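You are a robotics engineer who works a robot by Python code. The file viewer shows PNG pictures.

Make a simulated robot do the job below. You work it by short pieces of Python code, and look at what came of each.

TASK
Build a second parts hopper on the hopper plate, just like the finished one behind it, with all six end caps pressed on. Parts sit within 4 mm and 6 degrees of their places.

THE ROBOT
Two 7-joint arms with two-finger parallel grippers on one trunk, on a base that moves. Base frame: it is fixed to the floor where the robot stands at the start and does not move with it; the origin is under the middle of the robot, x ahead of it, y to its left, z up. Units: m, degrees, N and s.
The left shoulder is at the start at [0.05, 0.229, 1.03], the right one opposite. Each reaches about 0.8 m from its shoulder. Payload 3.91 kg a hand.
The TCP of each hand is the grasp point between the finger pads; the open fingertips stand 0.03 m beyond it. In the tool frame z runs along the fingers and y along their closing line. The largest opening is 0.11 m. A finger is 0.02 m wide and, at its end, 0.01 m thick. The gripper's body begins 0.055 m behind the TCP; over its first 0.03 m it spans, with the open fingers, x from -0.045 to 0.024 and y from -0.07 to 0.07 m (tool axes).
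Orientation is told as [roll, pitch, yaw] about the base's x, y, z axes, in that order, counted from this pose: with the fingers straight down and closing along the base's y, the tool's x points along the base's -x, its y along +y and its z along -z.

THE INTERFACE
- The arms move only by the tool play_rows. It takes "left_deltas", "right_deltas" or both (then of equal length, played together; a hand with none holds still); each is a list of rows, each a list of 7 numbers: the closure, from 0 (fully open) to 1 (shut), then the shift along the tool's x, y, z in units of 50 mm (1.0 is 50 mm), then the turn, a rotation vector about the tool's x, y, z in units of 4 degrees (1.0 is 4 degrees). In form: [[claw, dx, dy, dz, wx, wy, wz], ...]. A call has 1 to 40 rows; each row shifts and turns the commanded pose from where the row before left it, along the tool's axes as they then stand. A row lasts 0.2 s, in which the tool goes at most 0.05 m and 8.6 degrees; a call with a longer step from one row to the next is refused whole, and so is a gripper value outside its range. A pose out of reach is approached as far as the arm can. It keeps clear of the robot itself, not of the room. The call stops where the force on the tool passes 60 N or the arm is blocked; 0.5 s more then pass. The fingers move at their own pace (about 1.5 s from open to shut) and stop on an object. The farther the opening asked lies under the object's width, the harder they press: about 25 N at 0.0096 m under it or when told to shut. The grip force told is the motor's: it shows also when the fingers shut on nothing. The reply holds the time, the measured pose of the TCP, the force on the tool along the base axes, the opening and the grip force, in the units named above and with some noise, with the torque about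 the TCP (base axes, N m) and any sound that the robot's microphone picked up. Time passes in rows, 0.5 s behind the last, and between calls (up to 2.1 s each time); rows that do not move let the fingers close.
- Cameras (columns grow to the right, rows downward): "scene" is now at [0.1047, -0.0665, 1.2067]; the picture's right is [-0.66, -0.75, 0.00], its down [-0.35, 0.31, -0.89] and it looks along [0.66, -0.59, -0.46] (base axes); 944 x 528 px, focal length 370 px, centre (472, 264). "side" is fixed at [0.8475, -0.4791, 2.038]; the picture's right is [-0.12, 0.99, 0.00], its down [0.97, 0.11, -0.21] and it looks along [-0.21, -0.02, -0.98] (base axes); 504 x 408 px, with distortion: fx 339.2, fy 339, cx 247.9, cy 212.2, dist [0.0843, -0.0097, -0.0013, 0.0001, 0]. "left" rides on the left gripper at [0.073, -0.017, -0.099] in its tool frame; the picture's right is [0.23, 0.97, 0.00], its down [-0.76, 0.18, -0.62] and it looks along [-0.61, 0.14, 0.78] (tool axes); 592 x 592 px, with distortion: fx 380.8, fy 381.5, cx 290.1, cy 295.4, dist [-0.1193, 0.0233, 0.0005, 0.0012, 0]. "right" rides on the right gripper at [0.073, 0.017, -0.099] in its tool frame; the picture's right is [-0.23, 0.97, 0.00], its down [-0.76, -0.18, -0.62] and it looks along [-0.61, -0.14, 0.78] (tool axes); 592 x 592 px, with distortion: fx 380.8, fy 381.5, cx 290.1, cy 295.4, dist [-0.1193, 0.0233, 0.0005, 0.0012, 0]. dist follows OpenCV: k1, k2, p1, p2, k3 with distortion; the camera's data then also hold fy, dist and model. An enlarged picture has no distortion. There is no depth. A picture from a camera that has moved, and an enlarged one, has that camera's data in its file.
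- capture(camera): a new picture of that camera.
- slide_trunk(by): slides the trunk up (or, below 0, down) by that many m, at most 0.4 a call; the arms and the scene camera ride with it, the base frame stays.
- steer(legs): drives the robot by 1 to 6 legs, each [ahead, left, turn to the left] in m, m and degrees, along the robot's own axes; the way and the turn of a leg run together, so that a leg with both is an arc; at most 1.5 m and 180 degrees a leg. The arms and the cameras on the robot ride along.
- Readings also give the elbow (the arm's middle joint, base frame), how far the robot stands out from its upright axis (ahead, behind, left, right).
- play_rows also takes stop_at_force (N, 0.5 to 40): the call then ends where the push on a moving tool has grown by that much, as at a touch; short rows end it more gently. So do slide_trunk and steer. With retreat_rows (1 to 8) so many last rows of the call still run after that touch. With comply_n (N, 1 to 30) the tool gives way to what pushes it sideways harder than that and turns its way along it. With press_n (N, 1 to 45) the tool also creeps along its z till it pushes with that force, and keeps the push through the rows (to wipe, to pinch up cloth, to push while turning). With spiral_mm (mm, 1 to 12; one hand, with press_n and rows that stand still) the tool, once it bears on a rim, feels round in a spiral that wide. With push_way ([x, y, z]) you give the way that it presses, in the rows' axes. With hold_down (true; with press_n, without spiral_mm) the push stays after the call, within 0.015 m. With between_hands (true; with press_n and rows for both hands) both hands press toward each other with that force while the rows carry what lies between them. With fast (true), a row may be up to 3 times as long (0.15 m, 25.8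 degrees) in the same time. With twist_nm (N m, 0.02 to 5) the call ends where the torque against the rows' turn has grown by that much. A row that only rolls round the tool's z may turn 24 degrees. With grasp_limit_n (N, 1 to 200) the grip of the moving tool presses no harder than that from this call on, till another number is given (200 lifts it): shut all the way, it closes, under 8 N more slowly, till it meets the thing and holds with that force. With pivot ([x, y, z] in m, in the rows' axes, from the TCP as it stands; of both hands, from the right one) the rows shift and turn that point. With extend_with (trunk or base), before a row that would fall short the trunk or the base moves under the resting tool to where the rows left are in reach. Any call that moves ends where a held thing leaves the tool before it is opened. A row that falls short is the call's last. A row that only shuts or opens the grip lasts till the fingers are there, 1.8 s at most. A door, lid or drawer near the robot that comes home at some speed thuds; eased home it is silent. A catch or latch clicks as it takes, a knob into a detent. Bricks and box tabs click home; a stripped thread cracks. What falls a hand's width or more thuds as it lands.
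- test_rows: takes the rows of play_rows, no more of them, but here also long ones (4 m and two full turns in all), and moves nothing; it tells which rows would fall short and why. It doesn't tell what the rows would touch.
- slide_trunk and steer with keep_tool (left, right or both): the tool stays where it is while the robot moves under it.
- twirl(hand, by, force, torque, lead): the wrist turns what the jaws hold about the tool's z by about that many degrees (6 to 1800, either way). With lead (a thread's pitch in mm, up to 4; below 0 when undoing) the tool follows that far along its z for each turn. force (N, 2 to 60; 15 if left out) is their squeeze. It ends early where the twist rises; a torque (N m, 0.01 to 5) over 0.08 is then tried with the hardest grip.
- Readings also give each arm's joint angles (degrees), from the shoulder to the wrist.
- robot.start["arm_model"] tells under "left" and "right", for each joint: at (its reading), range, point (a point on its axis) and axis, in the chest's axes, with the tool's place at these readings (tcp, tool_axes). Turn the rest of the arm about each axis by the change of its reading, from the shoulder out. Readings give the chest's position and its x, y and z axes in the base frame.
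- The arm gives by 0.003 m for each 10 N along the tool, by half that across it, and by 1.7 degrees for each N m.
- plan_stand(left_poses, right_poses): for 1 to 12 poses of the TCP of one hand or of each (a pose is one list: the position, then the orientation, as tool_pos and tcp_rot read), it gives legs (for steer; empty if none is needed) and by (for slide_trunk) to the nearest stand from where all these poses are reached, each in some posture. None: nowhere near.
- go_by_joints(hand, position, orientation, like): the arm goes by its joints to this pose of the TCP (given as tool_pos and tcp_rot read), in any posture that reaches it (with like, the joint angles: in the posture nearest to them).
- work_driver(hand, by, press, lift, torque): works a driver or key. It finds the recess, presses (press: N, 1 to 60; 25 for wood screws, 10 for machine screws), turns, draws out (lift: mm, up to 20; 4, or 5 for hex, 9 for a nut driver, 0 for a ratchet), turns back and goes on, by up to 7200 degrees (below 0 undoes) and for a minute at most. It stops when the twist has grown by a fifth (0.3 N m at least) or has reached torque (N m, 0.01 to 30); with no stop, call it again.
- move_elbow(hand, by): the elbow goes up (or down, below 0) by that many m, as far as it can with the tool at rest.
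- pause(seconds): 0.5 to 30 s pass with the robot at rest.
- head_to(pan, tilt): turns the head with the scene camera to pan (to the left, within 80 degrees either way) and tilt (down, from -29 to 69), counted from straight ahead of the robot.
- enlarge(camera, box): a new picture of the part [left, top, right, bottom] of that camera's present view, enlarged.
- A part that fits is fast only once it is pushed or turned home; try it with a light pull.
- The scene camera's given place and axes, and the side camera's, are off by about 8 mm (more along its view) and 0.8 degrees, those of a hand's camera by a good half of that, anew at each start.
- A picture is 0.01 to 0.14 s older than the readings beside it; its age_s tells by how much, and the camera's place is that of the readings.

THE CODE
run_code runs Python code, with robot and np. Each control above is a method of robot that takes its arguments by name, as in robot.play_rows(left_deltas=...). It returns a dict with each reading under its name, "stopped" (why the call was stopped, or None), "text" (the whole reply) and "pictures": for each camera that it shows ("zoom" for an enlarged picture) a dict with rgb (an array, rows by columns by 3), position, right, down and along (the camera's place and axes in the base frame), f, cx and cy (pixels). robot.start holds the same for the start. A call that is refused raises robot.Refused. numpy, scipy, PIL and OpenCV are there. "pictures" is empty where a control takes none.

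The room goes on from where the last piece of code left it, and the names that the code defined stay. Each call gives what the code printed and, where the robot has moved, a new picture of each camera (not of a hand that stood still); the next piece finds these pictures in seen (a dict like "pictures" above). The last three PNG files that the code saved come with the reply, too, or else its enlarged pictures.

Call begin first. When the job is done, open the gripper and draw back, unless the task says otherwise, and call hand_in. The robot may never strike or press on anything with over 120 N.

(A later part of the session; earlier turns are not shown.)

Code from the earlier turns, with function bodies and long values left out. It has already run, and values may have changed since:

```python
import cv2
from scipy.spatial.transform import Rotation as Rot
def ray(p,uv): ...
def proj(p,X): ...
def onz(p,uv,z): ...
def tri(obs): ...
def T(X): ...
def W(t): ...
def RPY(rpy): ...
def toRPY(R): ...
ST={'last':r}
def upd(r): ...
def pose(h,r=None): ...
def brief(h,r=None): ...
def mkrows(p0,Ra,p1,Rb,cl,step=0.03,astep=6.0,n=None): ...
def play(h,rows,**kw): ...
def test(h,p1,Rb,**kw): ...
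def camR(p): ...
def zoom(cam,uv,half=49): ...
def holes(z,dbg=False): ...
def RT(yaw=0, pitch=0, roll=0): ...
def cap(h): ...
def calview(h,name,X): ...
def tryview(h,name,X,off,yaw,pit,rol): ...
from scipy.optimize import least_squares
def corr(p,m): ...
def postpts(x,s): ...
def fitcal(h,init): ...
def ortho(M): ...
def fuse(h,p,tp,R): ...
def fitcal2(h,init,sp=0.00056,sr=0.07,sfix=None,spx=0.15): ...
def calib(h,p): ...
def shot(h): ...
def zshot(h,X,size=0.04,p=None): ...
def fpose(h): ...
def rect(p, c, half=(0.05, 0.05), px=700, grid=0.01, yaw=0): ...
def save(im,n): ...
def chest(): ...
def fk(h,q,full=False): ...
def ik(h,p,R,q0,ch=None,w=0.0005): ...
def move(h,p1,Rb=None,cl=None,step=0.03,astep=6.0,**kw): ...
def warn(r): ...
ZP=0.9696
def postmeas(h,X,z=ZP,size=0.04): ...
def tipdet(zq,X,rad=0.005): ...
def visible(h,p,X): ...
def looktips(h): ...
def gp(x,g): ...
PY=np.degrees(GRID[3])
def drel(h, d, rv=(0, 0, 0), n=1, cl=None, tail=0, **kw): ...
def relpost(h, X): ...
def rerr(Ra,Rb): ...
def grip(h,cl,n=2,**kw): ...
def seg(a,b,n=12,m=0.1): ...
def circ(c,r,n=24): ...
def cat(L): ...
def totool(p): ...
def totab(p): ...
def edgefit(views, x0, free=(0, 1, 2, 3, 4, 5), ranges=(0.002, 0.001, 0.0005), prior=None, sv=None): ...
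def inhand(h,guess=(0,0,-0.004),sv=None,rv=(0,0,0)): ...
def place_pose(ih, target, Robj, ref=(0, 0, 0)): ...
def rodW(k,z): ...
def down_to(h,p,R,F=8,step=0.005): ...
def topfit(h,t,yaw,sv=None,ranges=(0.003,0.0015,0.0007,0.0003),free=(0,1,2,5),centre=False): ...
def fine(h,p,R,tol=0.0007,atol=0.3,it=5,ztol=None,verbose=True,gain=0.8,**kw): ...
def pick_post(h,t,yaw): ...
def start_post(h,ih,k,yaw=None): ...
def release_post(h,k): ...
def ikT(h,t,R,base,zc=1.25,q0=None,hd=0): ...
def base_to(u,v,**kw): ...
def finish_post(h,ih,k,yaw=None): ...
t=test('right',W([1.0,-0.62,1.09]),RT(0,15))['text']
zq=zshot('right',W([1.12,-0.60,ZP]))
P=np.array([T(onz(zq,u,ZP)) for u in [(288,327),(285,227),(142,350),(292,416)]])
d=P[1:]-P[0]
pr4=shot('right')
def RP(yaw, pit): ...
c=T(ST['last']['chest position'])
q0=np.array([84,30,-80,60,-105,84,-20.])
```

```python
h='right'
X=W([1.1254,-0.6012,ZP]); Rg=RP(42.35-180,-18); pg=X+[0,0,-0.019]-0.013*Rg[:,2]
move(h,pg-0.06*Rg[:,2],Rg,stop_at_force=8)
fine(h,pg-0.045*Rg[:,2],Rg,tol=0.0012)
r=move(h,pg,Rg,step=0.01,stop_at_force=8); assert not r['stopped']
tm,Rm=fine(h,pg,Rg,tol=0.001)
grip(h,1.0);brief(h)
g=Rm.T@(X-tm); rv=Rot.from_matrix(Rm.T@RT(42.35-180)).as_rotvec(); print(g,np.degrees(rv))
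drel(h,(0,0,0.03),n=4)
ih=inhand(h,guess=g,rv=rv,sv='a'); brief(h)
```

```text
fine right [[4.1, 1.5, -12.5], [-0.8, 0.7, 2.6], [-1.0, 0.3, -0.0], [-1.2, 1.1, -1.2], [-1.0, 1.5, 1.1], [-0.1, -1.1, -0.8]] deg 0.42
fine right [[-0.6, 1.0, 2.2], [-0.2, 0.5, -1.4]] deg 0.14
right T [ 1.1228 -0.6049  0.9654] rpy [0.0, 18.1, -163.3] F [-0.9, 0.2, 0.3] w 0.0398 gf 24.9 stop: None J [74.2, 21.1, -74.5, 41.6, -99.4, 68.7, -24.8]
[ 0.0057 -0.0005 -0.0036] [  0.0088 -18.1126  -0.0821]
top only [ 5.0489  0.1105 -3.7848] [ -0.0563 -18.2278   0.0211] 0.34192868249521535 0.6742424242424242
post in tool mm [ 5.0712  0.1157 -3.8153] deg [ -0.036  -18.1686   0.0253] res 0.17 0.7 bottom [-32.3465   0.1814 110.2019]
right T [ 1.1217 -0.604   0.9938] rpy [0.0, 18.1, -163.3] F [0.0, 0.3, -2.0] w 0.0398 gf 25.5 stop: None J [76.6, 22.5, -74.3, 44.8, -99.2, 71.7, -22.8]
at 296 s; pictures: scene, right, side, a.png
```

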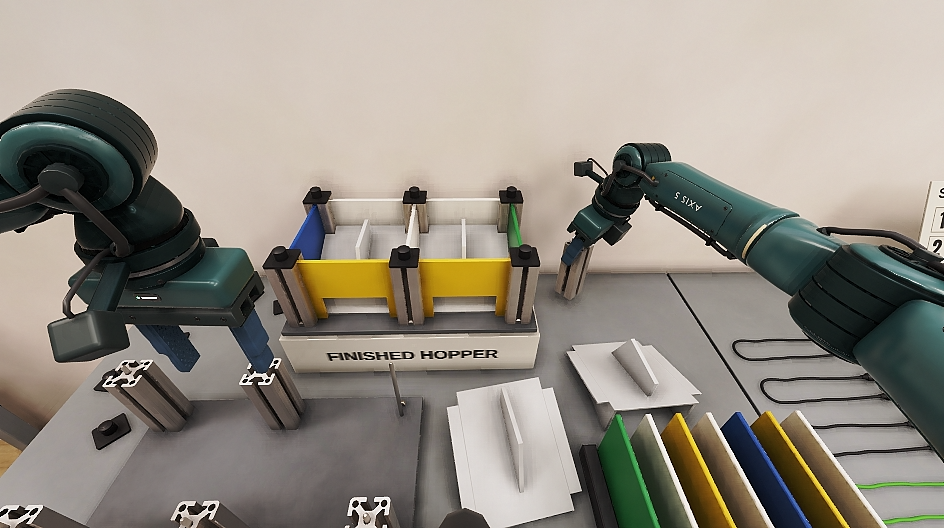

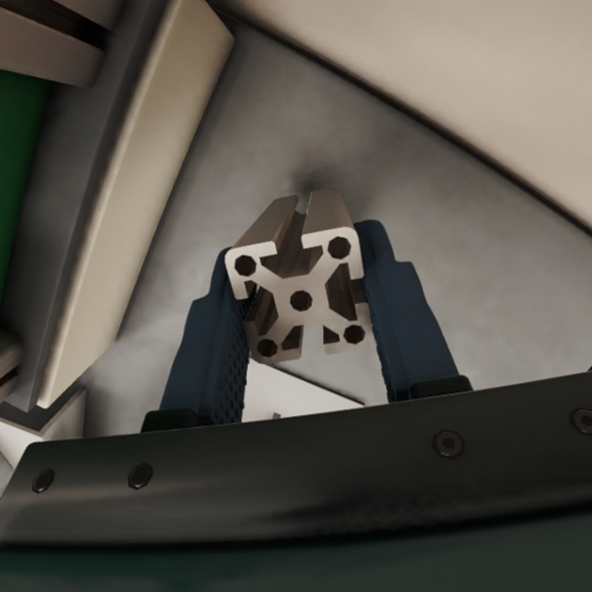

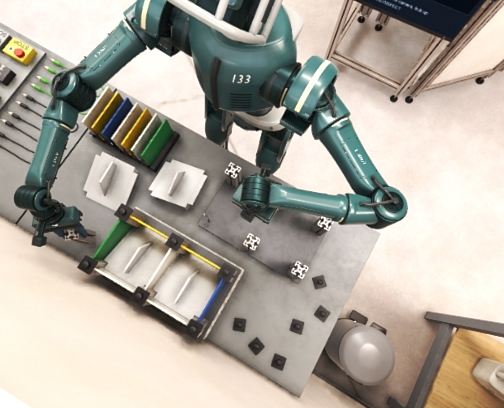

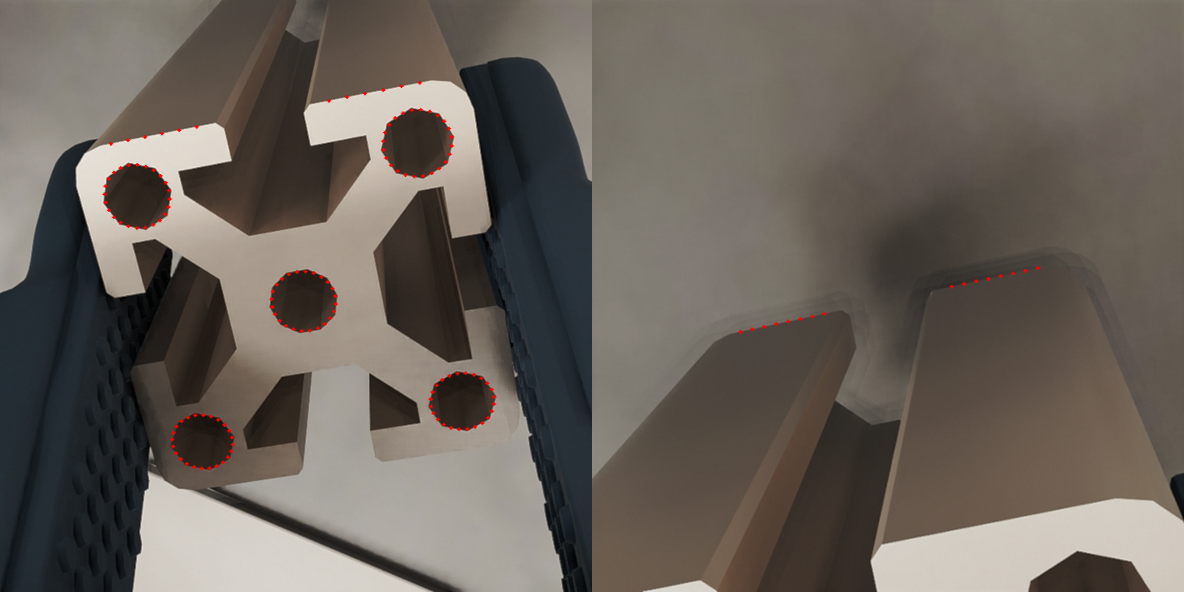

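```python
p0,_=pose(h); move(h,[p0[0],p0[1],1.10],step=0.02)
move(h,W([1.03,-0.62,1.14]),step=0.02)
move(h,W([0.85,-0.60,1.14]),RP(PY-180,-18),step=0.02)
move('left',W([0.80,-0.03,1.12]),RT(0))
base_to(0.43,-0.33)
ih=inhand(h,guess=ih[0],rv=Rot.from_matrix(ih[1]).as_rotvec())
r=start_post(h,ih,'BR',yaw=PY-180)
```

```text
base [ 0.4311 -0.3295  1.2474] [0.2467, -0.4835, -25.4]
top only [ 5.0521  0.1099 -3.7808] [ -0.0689 -18.2632   0.0069] 0.33484286996790713 0.6666666666666666
post in tool mm [ 5.0802  0.112  -3.8195] deg [ -0.1063 -18.1818   0.0143] res 0.19 0.7 bottom [-32.3637   0.3262 110.1888]
fine right [[-0.2, -0.9, -14.8], [-1.8, 0.4, 0.0], [1.1, 0.1, -1.1], [-1.0, 1.0, 1.8], [0.7, -0.7, -0.0], [-0.2, -0.1, -0.4]] deg 0.46
right T [ 0.8586 -0.2999  1.117 ] rpy [-0.4, 18.2, 156.0] F [-1.0, -0.1, -1.5] w 0.0398 gf 25.1 stop: None J [88.9, 11.1, -79.9, 103.0, -107.1, 99.2, 87.3]
at [ 0.8578 -0.3008  1.0954] err [ 0.6049  0.8193 -0.2899] F [ 0.1292 -0.2708 -1.8   ] M [-0.0499 -0.0349  0.    ] None
at 313 s; pictures: scene, right, left, side, 585_zoom.png, 586_zoom.png
```

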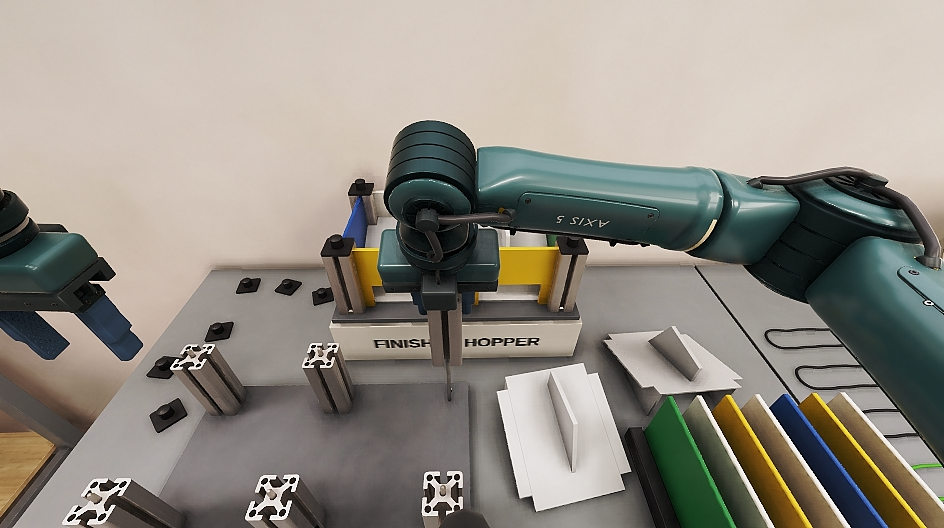

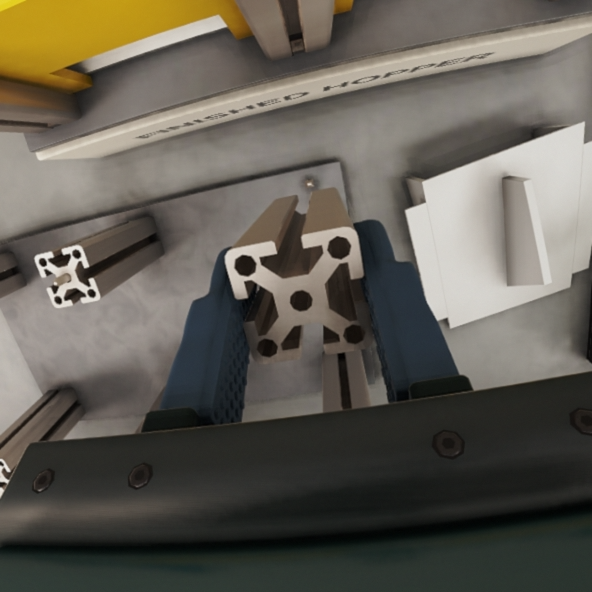

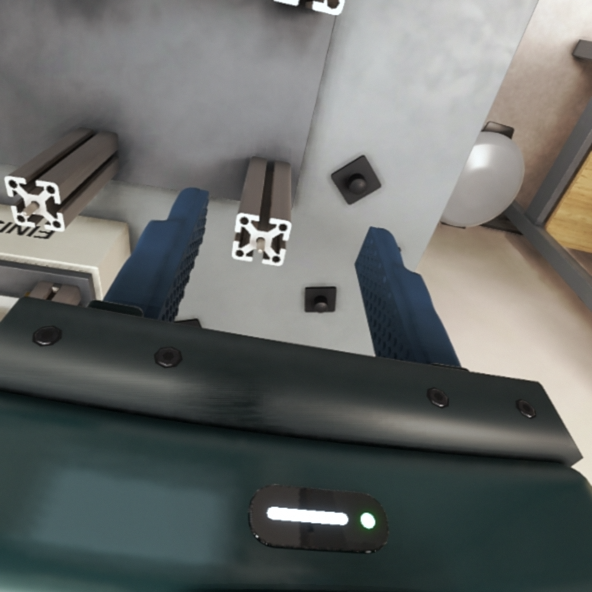

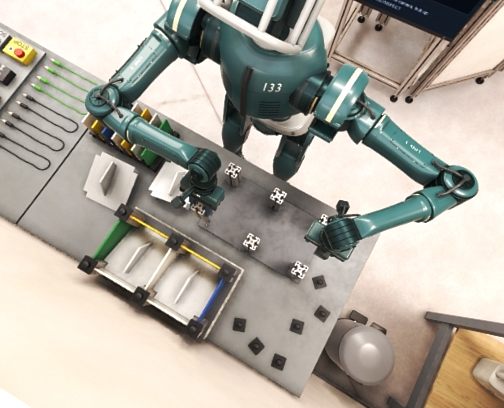

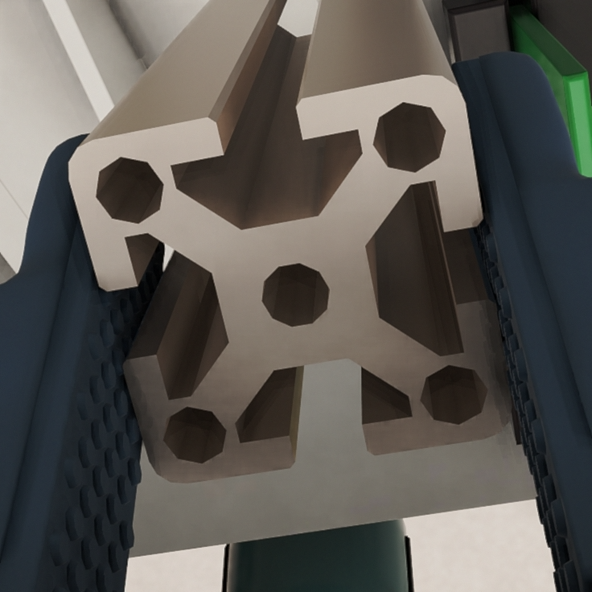

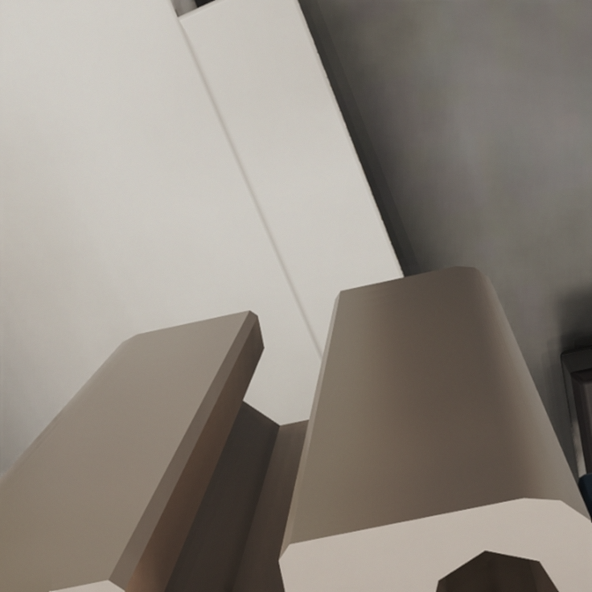

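```python
zb=finish_post(h,ih,'BR',yaw=PY-180)
if zb<0.864:
    release_post(h,'BR')
    move(h,W([0.83,-0.36,1.21]),RP(PY-180,-10))
    move(h,W([0.83,-0.40,1.22]),RT(-90),astep=8); move(h,W([0.85,-0.40,1.22]),RT(0),astep=8)
    move(h,W([1.02,-0.38,1.21]),RP(0,-5)); brief(h)
    pf=shot(h); save(cv2.resize(pf['rgb'][:440],None,fx=2,fy=2,interpolation=cv2.INTER_CUBIC),'a')
```

```text
at [ 0.8591 -0.2991  1.0562] err [-0.6534 -0.8594 -1.3796] F [-0.6775 -2.7606  0.1   ] M [-0.1401 -0.0779 -0.01  ] None
at [ 0.8588 -0.2998  1.0156] err [-0.3891 -0.2264 -0.7828] F [ 4.4631 -0.5303 -0.5   ] M [-0.1844 -0.0547  0.    ] None
at [ 0.8592 -0.2999  0.9899] err [-0.7834 -0.0568 -0.1135] F [6.8056 0.3655 1.1   ] M [-0.0318 -0.0262  0.03  ] None
[ 7.4    -1.3453  8.    ]
bottom z 0.8615277218725202
top [ 0.8624 -0.2994  0.9816] deg [0.     0.     1.8315] 0.17 0.69
right T [ 1.0201 -0.3784  1.2099] rpy [0.1, 4.9, -25.6] F [0.7, 0.4, 0.7] w 0.0639 gf 0.0 stop: None J [105.1, -4.9, -89.2, 25.2, -80.1, 107.5, -148.2]
at 332 s; pictures: scene, right, side, b.png, a.png
```

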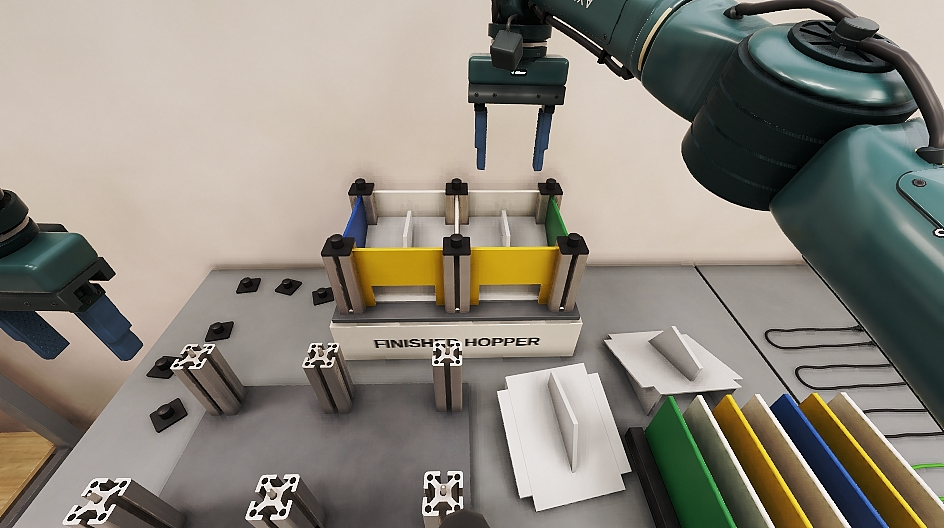

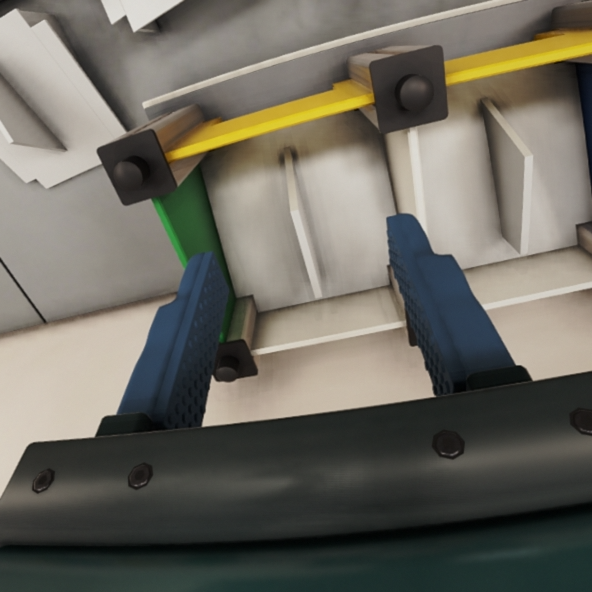

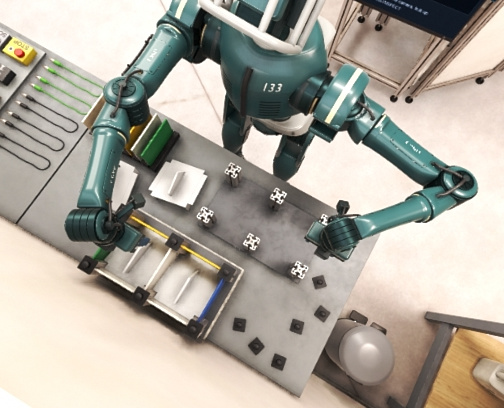

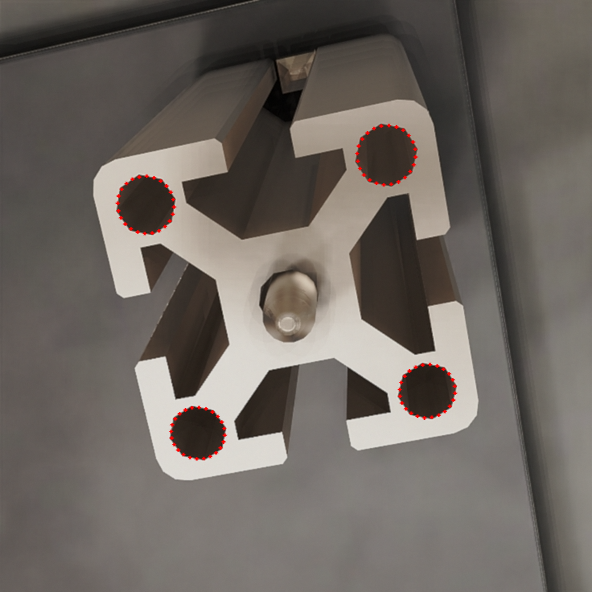

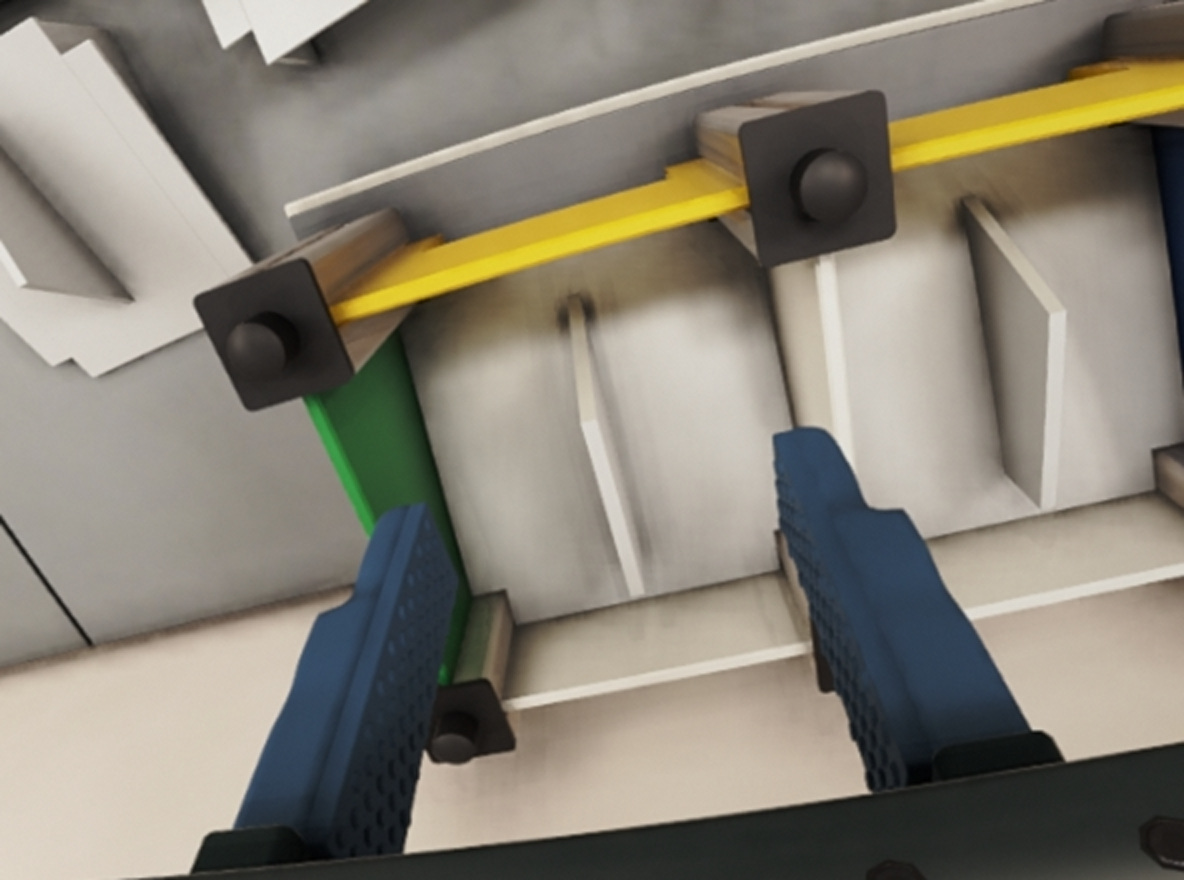

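```python
zf1=zshot(h,W([1.05,-0.385,1.0]),0.12); zf2=zshot(h,W([0.975,-0.305,1.09]),0.04)
move(h,W([0.86,-0.45,1.20]),RT(0))
move(h,W([0.80,-0.42,1.10]),RT(-10),cl=0.0); grip(h,0.0); brief(h)
ra1=shot(h); za1=zshot(h,W([0.81,-0.45,0.89]),0.105)
move(h,W([0.80,-0.50,1.10]),RT(-90),astep=8); brief(h)
ra2=shot(h); za2=zshot(h,W([0.81,-0.45,0.89]),0.115)
save(np.hstack([zf1['rgb'],zf2['rgb']]),'a')
up=lambda p,k=2:cv2.resize(p['rgb'],None,fx=k,fy=k,interpolation=cv2.INTER_CUBIC)
save(up(za1),'b');save(up(za2),'c')
```

```text
right T [ 0.7996 -0.4158  1.0988] rpy [0.2, -0.1, -35.2] F [-0.7, -0.3, 0.1] w 0.1102 gf 0.0 stop: None J [98.8, 33.4, -91.3, 117.3, -81.9, 89.5, -86.5]
right T [ 0.8014 -0.5016  1.0996] rpy [-0.1, -0.1, -115.6] F [-0.5, 0.6, -0.8] w 0.1102 gf 0.1 stop: None J [101.7, 49.6, -95.2, 122.9, -81.6, 89.0, -17.1]
at 339 s; pictures: scene, right, side, a.png, b.png, c.png
```

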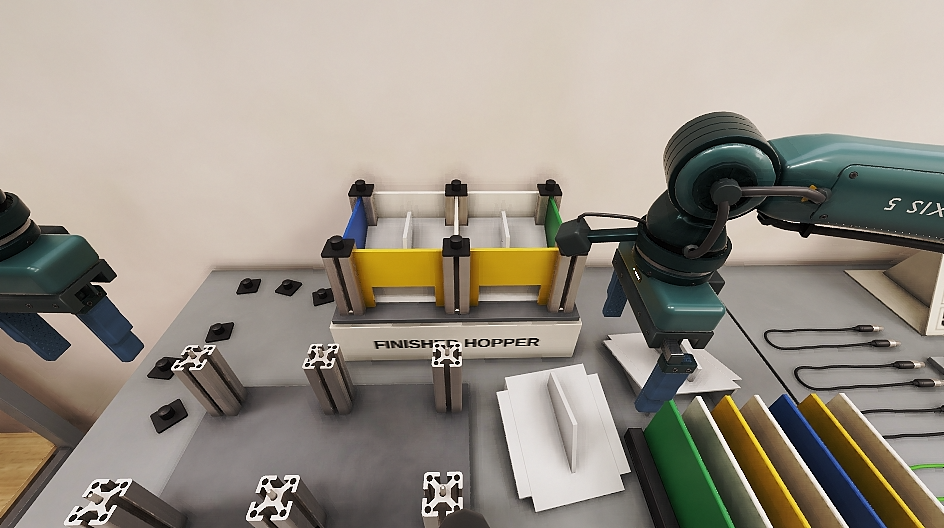

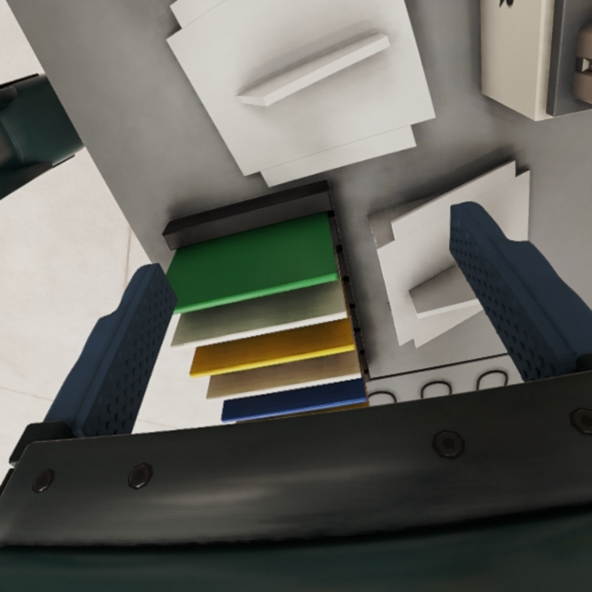

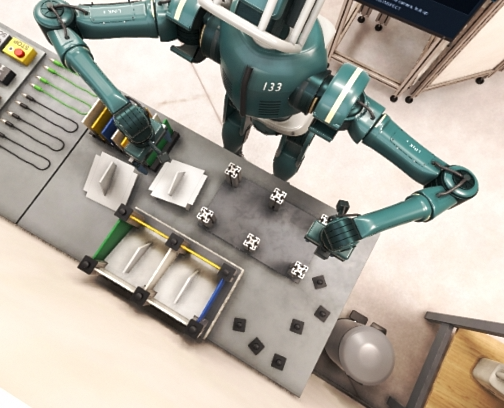

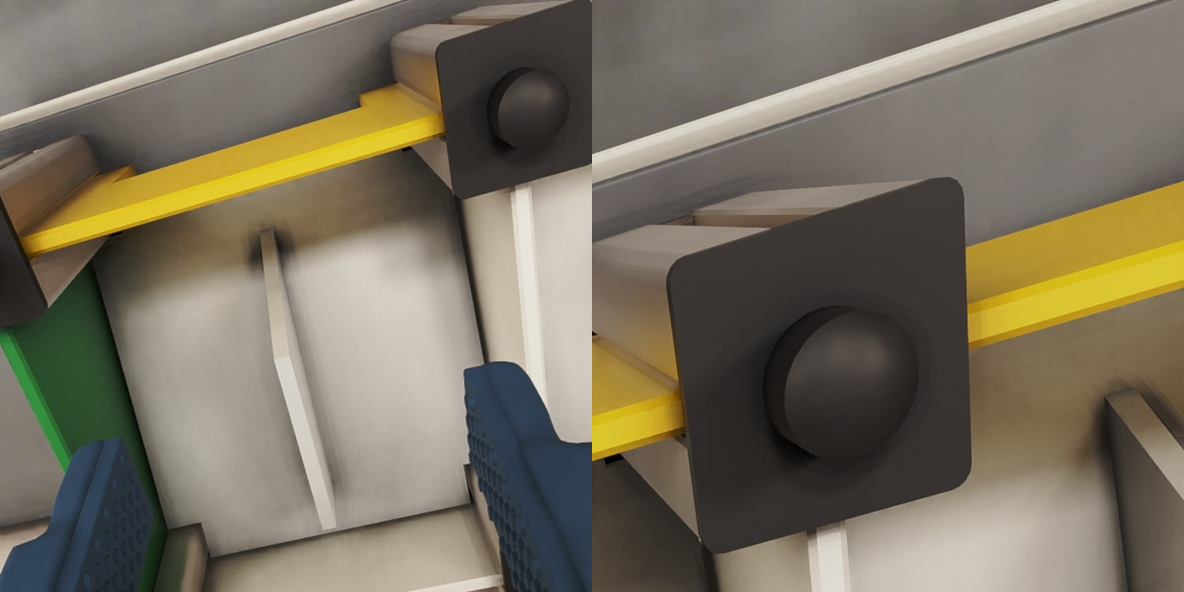

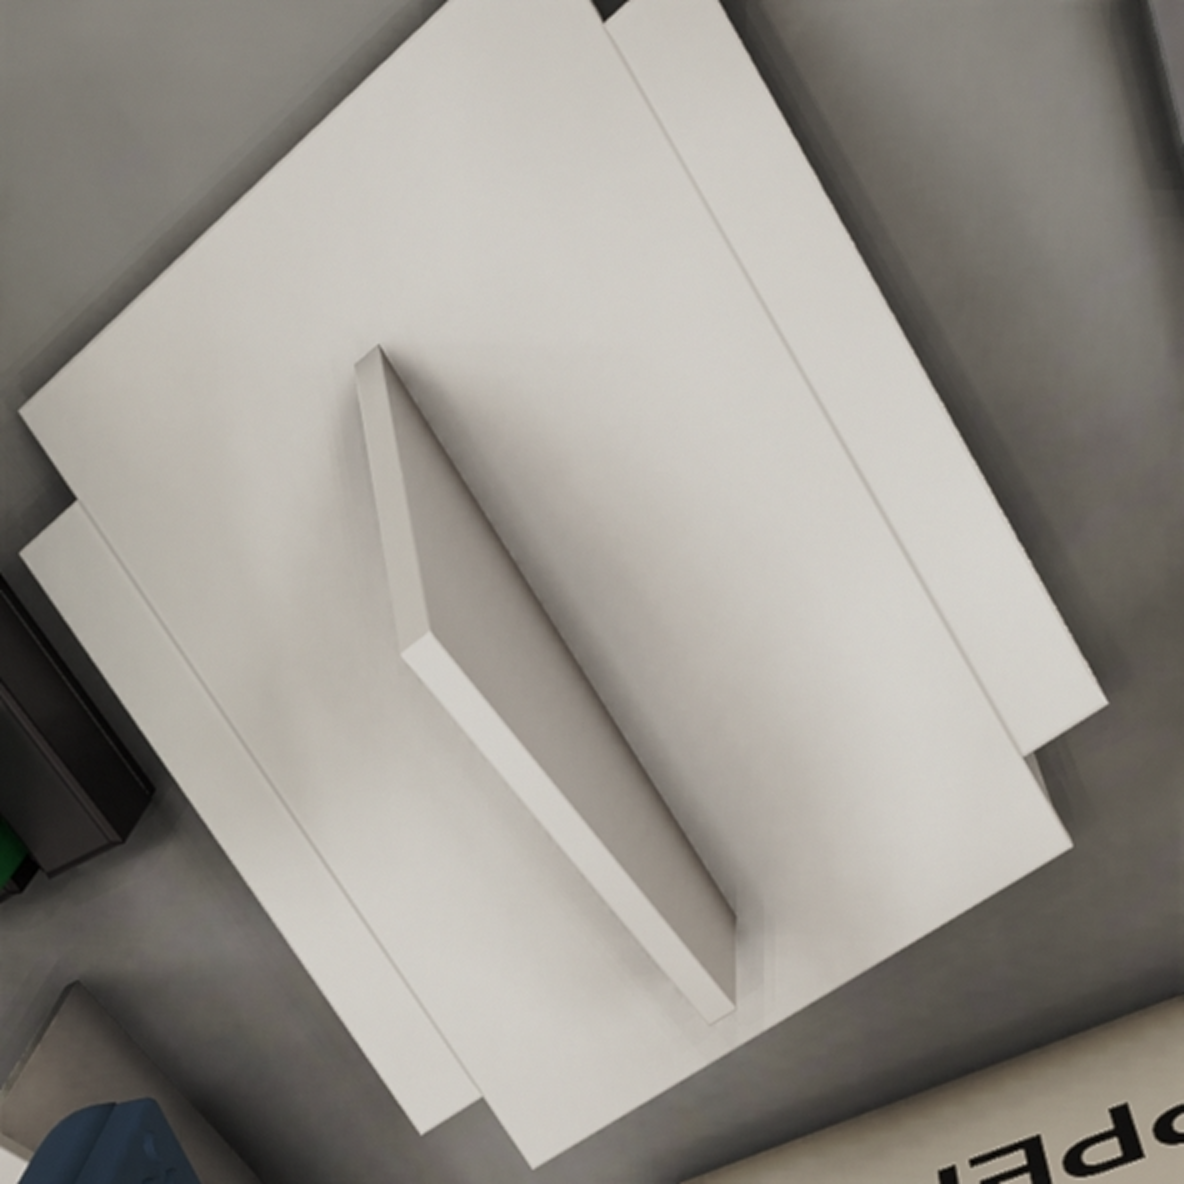

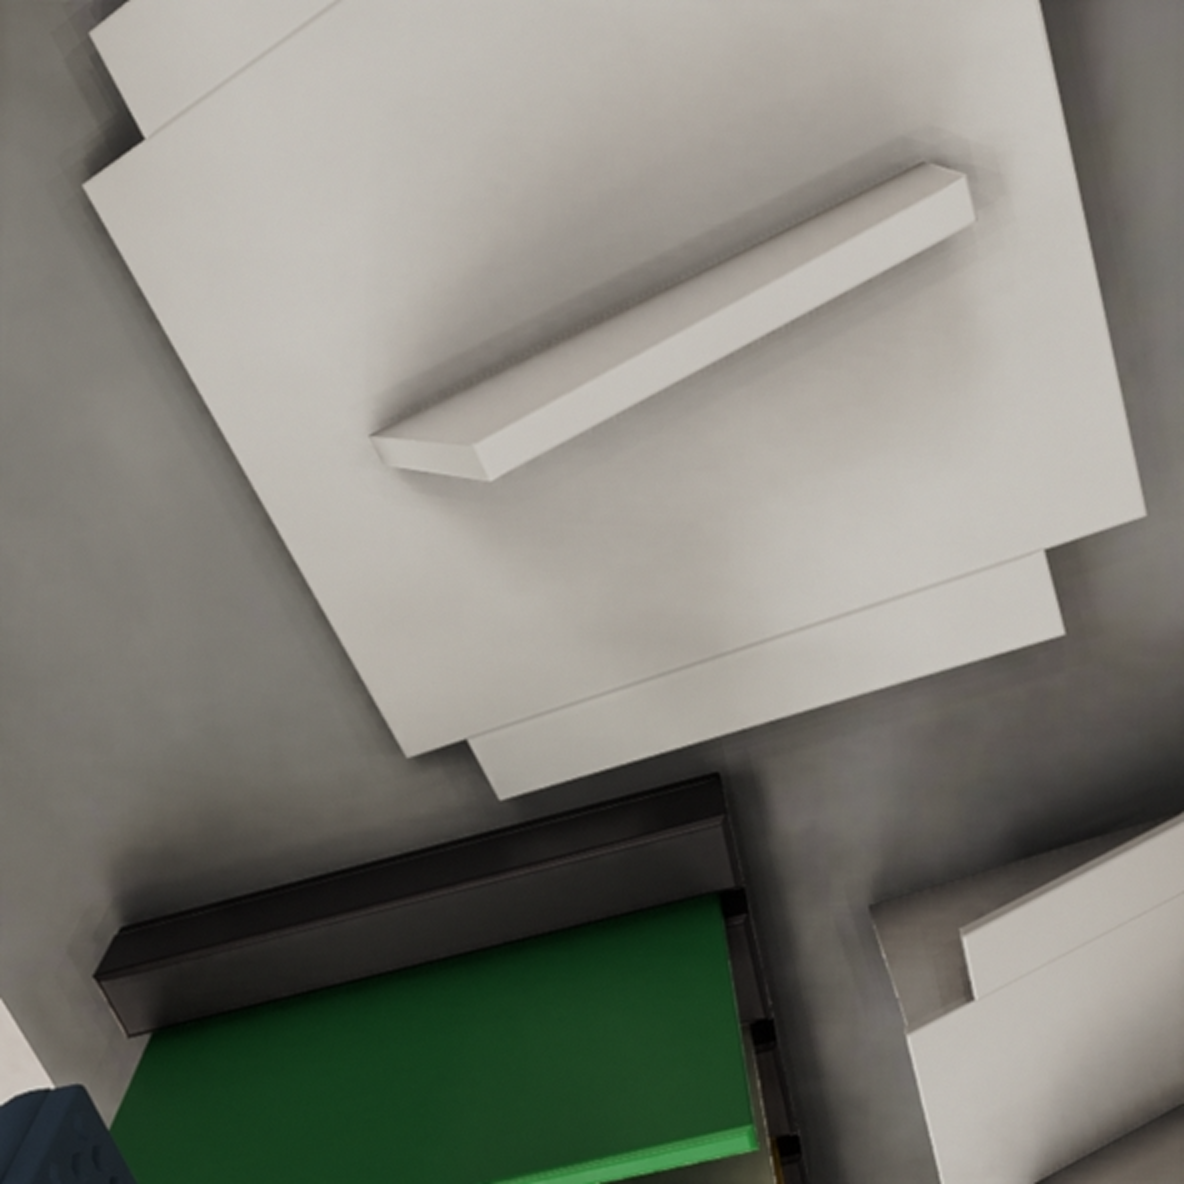

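```python
hf=lambda u:((u[0]-0.5)/2,(u[1]-0.5)/2)
pairs={'RLo':((19,411),(409,758)),'RLn':((78,499),(468,738)),'RLw':((19,553),(501,800)),'RHw':((421,1134),(1065,633)),'RHn':((482,1098),(1045,550)),'RHo':((533,1169),(1145,515)),'LLn':((604,23),(146,138)),
'fbL':((380,345),(371,436)),'fbR':((354,365),(386,465)),'ftL':((429,631),(477,444)),'ftR':((402,655),(492,481)),'fhL':((736,1007),(965,175)),'fhR':((711,1024),(974,217)),'fhb':((736,916),(926,162))}
RPt={}
for k,(a,b) in pairs.items():
    X,e=tri([(za1,hf(a)),(za2,hf(b))]); RPt[k]=T(X); print(k,T(X),e)
for k,pc,uv,zk in [('LHo',za1,(1073,846),'RHo'),('LHn',za1,(1025,756),'RHn'),('LHw',za1,(1108,704),'RHw'),('LLo',za2,(83,185),'RLo'),('LLw',za2,(89,33),'RLw')]:
    RPt[k]=T(onz(pc,hf(uv),RPt[zk][2]))
c=(RPt['RLo']+RPt['RHo']+RPt['LHo']+RPt['LLo'])/4; d=RPt['RHo']+RPt['LHo']-RPt['RLo']-RPt['LLo']; a=np.arctan2(d[1],d[0]); print(c,np.degrees(a))
Rz=Rot.from_euler('z',a).as_matrix()
for k,v in RPt.items(): print(k,Rz.T@(v-[c[0],c[1],0.8495])*1000)
```

```text
RLo [ 0.7416 -0.5451  0.8454] [0.0005, 0.0005]
RLn [ 0.7584 -0.5413  0.852 ] [0.0004, 0.0004]
RLw [ 0.7622 -0.5582  0.8524] [0.0004, 0.0004]
RHw [ 0.8878 -0.5303  0.9015] [0.0003, 0.0003]
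RHn [ 0.8842 -0.5134  0.9024] [0.0003, 0.0003]
RHo [ 0.9006 -0.5092  0.9091] [0.0004, 0.0004]
LLn [ 0.7305 -0.4152  0.8528] [0.0003, 0.0003]
fbL [ 0.7572 -0.4726  0.8572] [0.0005, 0.0005]
fbR [ 0.7583 -0.4788  0.8561] [0.0004, 0.0004]
ftL [ 0.787  -0.4663  0.9338] [0.0002, 0.0002]
ftR [ 0.7881 -0.4717  0.9355] [0.0004, 0.0004]
fhL [ 0.8664 -0.4482  0.9348] [0.0002, 0.0002]
fhR [ 0.8671 -0.4534  0.9362] [0.0003, 0.0003]
fhb [ 0.8673 -0.4485  0.8988] [0.0002, 0.0002]
[ 0.8071 -0.4643  0.8772] 12.674750200356256
RLo [-81.6459 -64.4134  -4.1175]
RLn [-64.3766 -64.4387   2.5303]
RLw [-64.3756 -81.6997   2.8513]
RHw [ 64.2876 -82.0494  52.0252]
RHn [ 64.4029 -64.8103  52.8876]
RHo [ 81.3852 -64.3239  59.5808]
LLn [-63.9307  64.7331   3.3436]
fbL [-50.5265   2.9166   7.7251]
fbR [-50.7755  -3.4331   6.6035]
ftL [-20.0982   2.5052  84.333 ]
ftR [-20.1284  -2.9795  85.9647]
fhL [61.3782  2.7633 85.2565]
fhR [60.9501 -2.4836 86.6609]
fhb [62.1503  2.2062 49.3266]
LHo [81.9649 64.3239 59.5808]
LHn [64.7238 64.8953 52.8876]
LHw [65.1782 81.5955 52.0252]
LLo [-81.7042  64.4134  -4.1175]
LLw [-64.2682  81.7647   2.8513]
at 339 s; pictures: none, as the robot has not moved
```

```python
def ba_edges(views,model,x0,free,ranges=(0.003,0.0015,0.0008,0.0005),sp=0.00056,sr=0.08,sv=None,quiet=False,nuis=True,prior=None):
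    # model(x,j)->(pts,tangents) in the pictures' frame; each view gets its own pose noise
    x=np.array(x0,float); free=list(free); nf=len(free); nz=np.zeros((len(views),6))
    ims=[cv2.GaussianBlur(np.ascontiguousarray(p['rgb']).astype(np.float32),(0,0),0.7) for p in views]
    for rg in ranges:
        ob=[]
        for j,(p0,im) in enumerate(zip(views,ims)):
            p=corr(p0,nz[j]); X,Tn=model(x,j)
            uv=proj(p,X); t=proj(p,X+Tn*1e-4)-uv; t/=np.linalg.norm(t,axis=1)[:,None]+1e-12; nn=np.stack([-t[:,1],t[:,0]],1)
            s_=p['f']/np.linalg.norm(X-p['position'],axis=1).mean(); k=max(1.5,rg*s_); ss=np.arange(-k,k+0.01,0.2)
            g=uv[:,None,:]+ss[None,:,None]*nn[:,None,:]
            smp=lambda g:cv2.remap(im,g[...,0].astype(np.float32),g[...,1].astype(np.float32),cv2.INTER_LINEAR,borderMode=cv2.BORDER_REPLICATE)
            gr=np.linalg.norm(sum(smp(g+nn[:,None,:]*0.6+t[:,None,:]*o)-smp(g-nn[:,None,:]*0.6+t[:,None,:]*o) for o in(-2,-1,0,1,2)),axis=2)/5
            gr=gr*np.exp(-0.5*(ss/k/1.2)**2); jj=gr.argmax(1); mx=gr.max(1)
            ok=(mx>3)&(jj>0)&(jj<len(ss)-1)&(uv>3).all(1)&(uv[:,0]<im.shape[1]-3)&(uv[:,1]<im.shape[0]-3)&((X-p['position'])@p['along']>0.02)
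            ob.append((ok,(uv+nn*ss[jj][:,None])[ok],nn[ok],max(0.5,rg*s_/5)))
        def f(y):
            xx=x.copy(); xx[free]=y[:nf]; o=[]; n_=y[nf:].reshape(-1,6) if nuis else nz
            for j,(ok,m,nn,fs) in enumerate(ob):
                e=((proj(corr(views[j],n_[j]),model(xx,j)[0][ok])-m)*nn).sum(1)/fs
                o.append(np.sign(e)*np.sqrt(np.log1p(e*e)))
            if nuis: o+=[n_[:,:3].ravel()/sp,n_[:,3:].ravel()/np.radians(sr)]
            if prior is not None: o.append(((xx-np.array(x0))/np.array(prior))[free])
            return np.concatenate(o)
        s=least_squares(f,np.r_[x[free],nz.ravel() if nuis else []],x_scale=1e-3,max_nfev=25); x[free]=s.x[:nf]
        if nuis: nz=s.x[nf:].reshape(-1,6)
    if not quiet:
        sd=np.sqrt(np.diag(np.linalg.pinv(s.jac.T@s.jac)))[:nf]
        print('x*1000',x*1000,'\nsd',sd*1000,'\nn',[int(o[0].sum()) for o in ob],'medres',np.median(np.abs(s.fun)).round(2))
    if sv:
        outs=[]
        for j,p in enumerate(views):
            im=np.ascontiguousarray(p['rgb']).copy()
            for u in proj(corr(p,nz[j]),model(x,j)[0]):
                if np.abs(u).max()<5000: cv2.circle(im,(int(round(u[0]*4)),int(round(u[1]*4))),4,(255,0,0),-1,cv2.LINE_AA,2)
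            outs.append(im)
        if len(outs)>2:
            if len(outs)%2: outs.append(outs[0]*0)
            save(np.vstack([np.hstack(outs[i:i+2]) for i in range(0,len(outs),2)]),sv)
        else: save(np.hstack(outs),sv)
    return x,nz
def rampmodel(s,fin=True):
    a,b,a2,b2,z0,k,f0,f1,fz,ft=s
    pts=[(-a,-b),(-a2,-b),(-a2,-b2),(a2,-b2),(a2,-b),(a,-b),(a,b),(a2,b),(a2,b2),(-a2,b2),(-a2,b),(-a,b)]
    P=[np.array([x,y,z0+k*x]) for x,y in pts]; L=[]
    for i in range(12):
        L.append(seg(P[i],P[(i+1)%12],14 if i%3==2 else 4,0.06 if i%3==2 else 0.2))
    if fin:
        F=[(f0,-ft,fz),(f1,-ft,fz),(f1,ft,fz),(f0,ft,fz)]
        for i in range(4): L.append(seg(F[i],F[(i+1)%4],10 if i%2==0 else 3,0.1 if i%2==0 else 0.3))
    return cat(L)
ZTAB=0.8495
def ramp_on_table(x,j):
    P,Tn=rampmodel(x[3:]); Rz=Rot.from_euler('z',x[2]).as_matrix(); return P@Rz.T+[x[0],x[1],ZTAB],Tn@Rz.T
move(h,W([0.80,-0.46,1.12]),RT(-170),astep=8); za3=zshot(h,W([0.81,-0.46,0.88]),0.125)
move(h,W([0.78,-0.46,1.12]),RT(-60),astep=8);move(h,W([0.77,-0.46,1.08]),RP(12,15),astep=8); za4=zshot(h,W([0.81,-0.46,0.88]),0.125)
xr0=np.r_[0.8071,-0.4643,np.radians(12.67),0.0812,0.064,0.064,0.0812,0.031,0.385,-0.020,0.061,0.087,0.003]
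xr1,nz=ba_edges([totab(p) for p in (za1,za2,za3,za4)],ramp_on_table,xr0,range(13),ranges=(0.003,0.002,0.001,0.0006),sv='a'); print(nz[:,:3]*1000,np.degrees(nz[:,3:]))
```

```text
x*1000 [ 806.2822 -463.2034  217.618    80.277    63.24     63.2346   80.3369   33.8994  383.2281  -20.1364   59.8901   91.0541    2.8939] 
sd [0.3675 0.3178 0.7482 0.2835 0.227  0.2247 0.2869 1.146  1.3169 0.1044 0.2125 0.9149 0.0218] 
n [104, 88, 101, 93] medres 0.2
[[-0.1066  0.867  -0.1095]
 [-1.0033 -0.2123 -0.0171]
 [ 0.5514 -0.7684 -0.0479]
 [ 0.5077 -0.1816 -0.0916]] [[ 0.0028 -0.0381  0.0087]
 [ 0.0238  0.0038 -0.0065]
 [ 0.0227 -0.0212 -0.0392]
 [ 0.0215  0.0052 -0.053 ]]
at 347 s; pictures: scene, right, side, a.png
```

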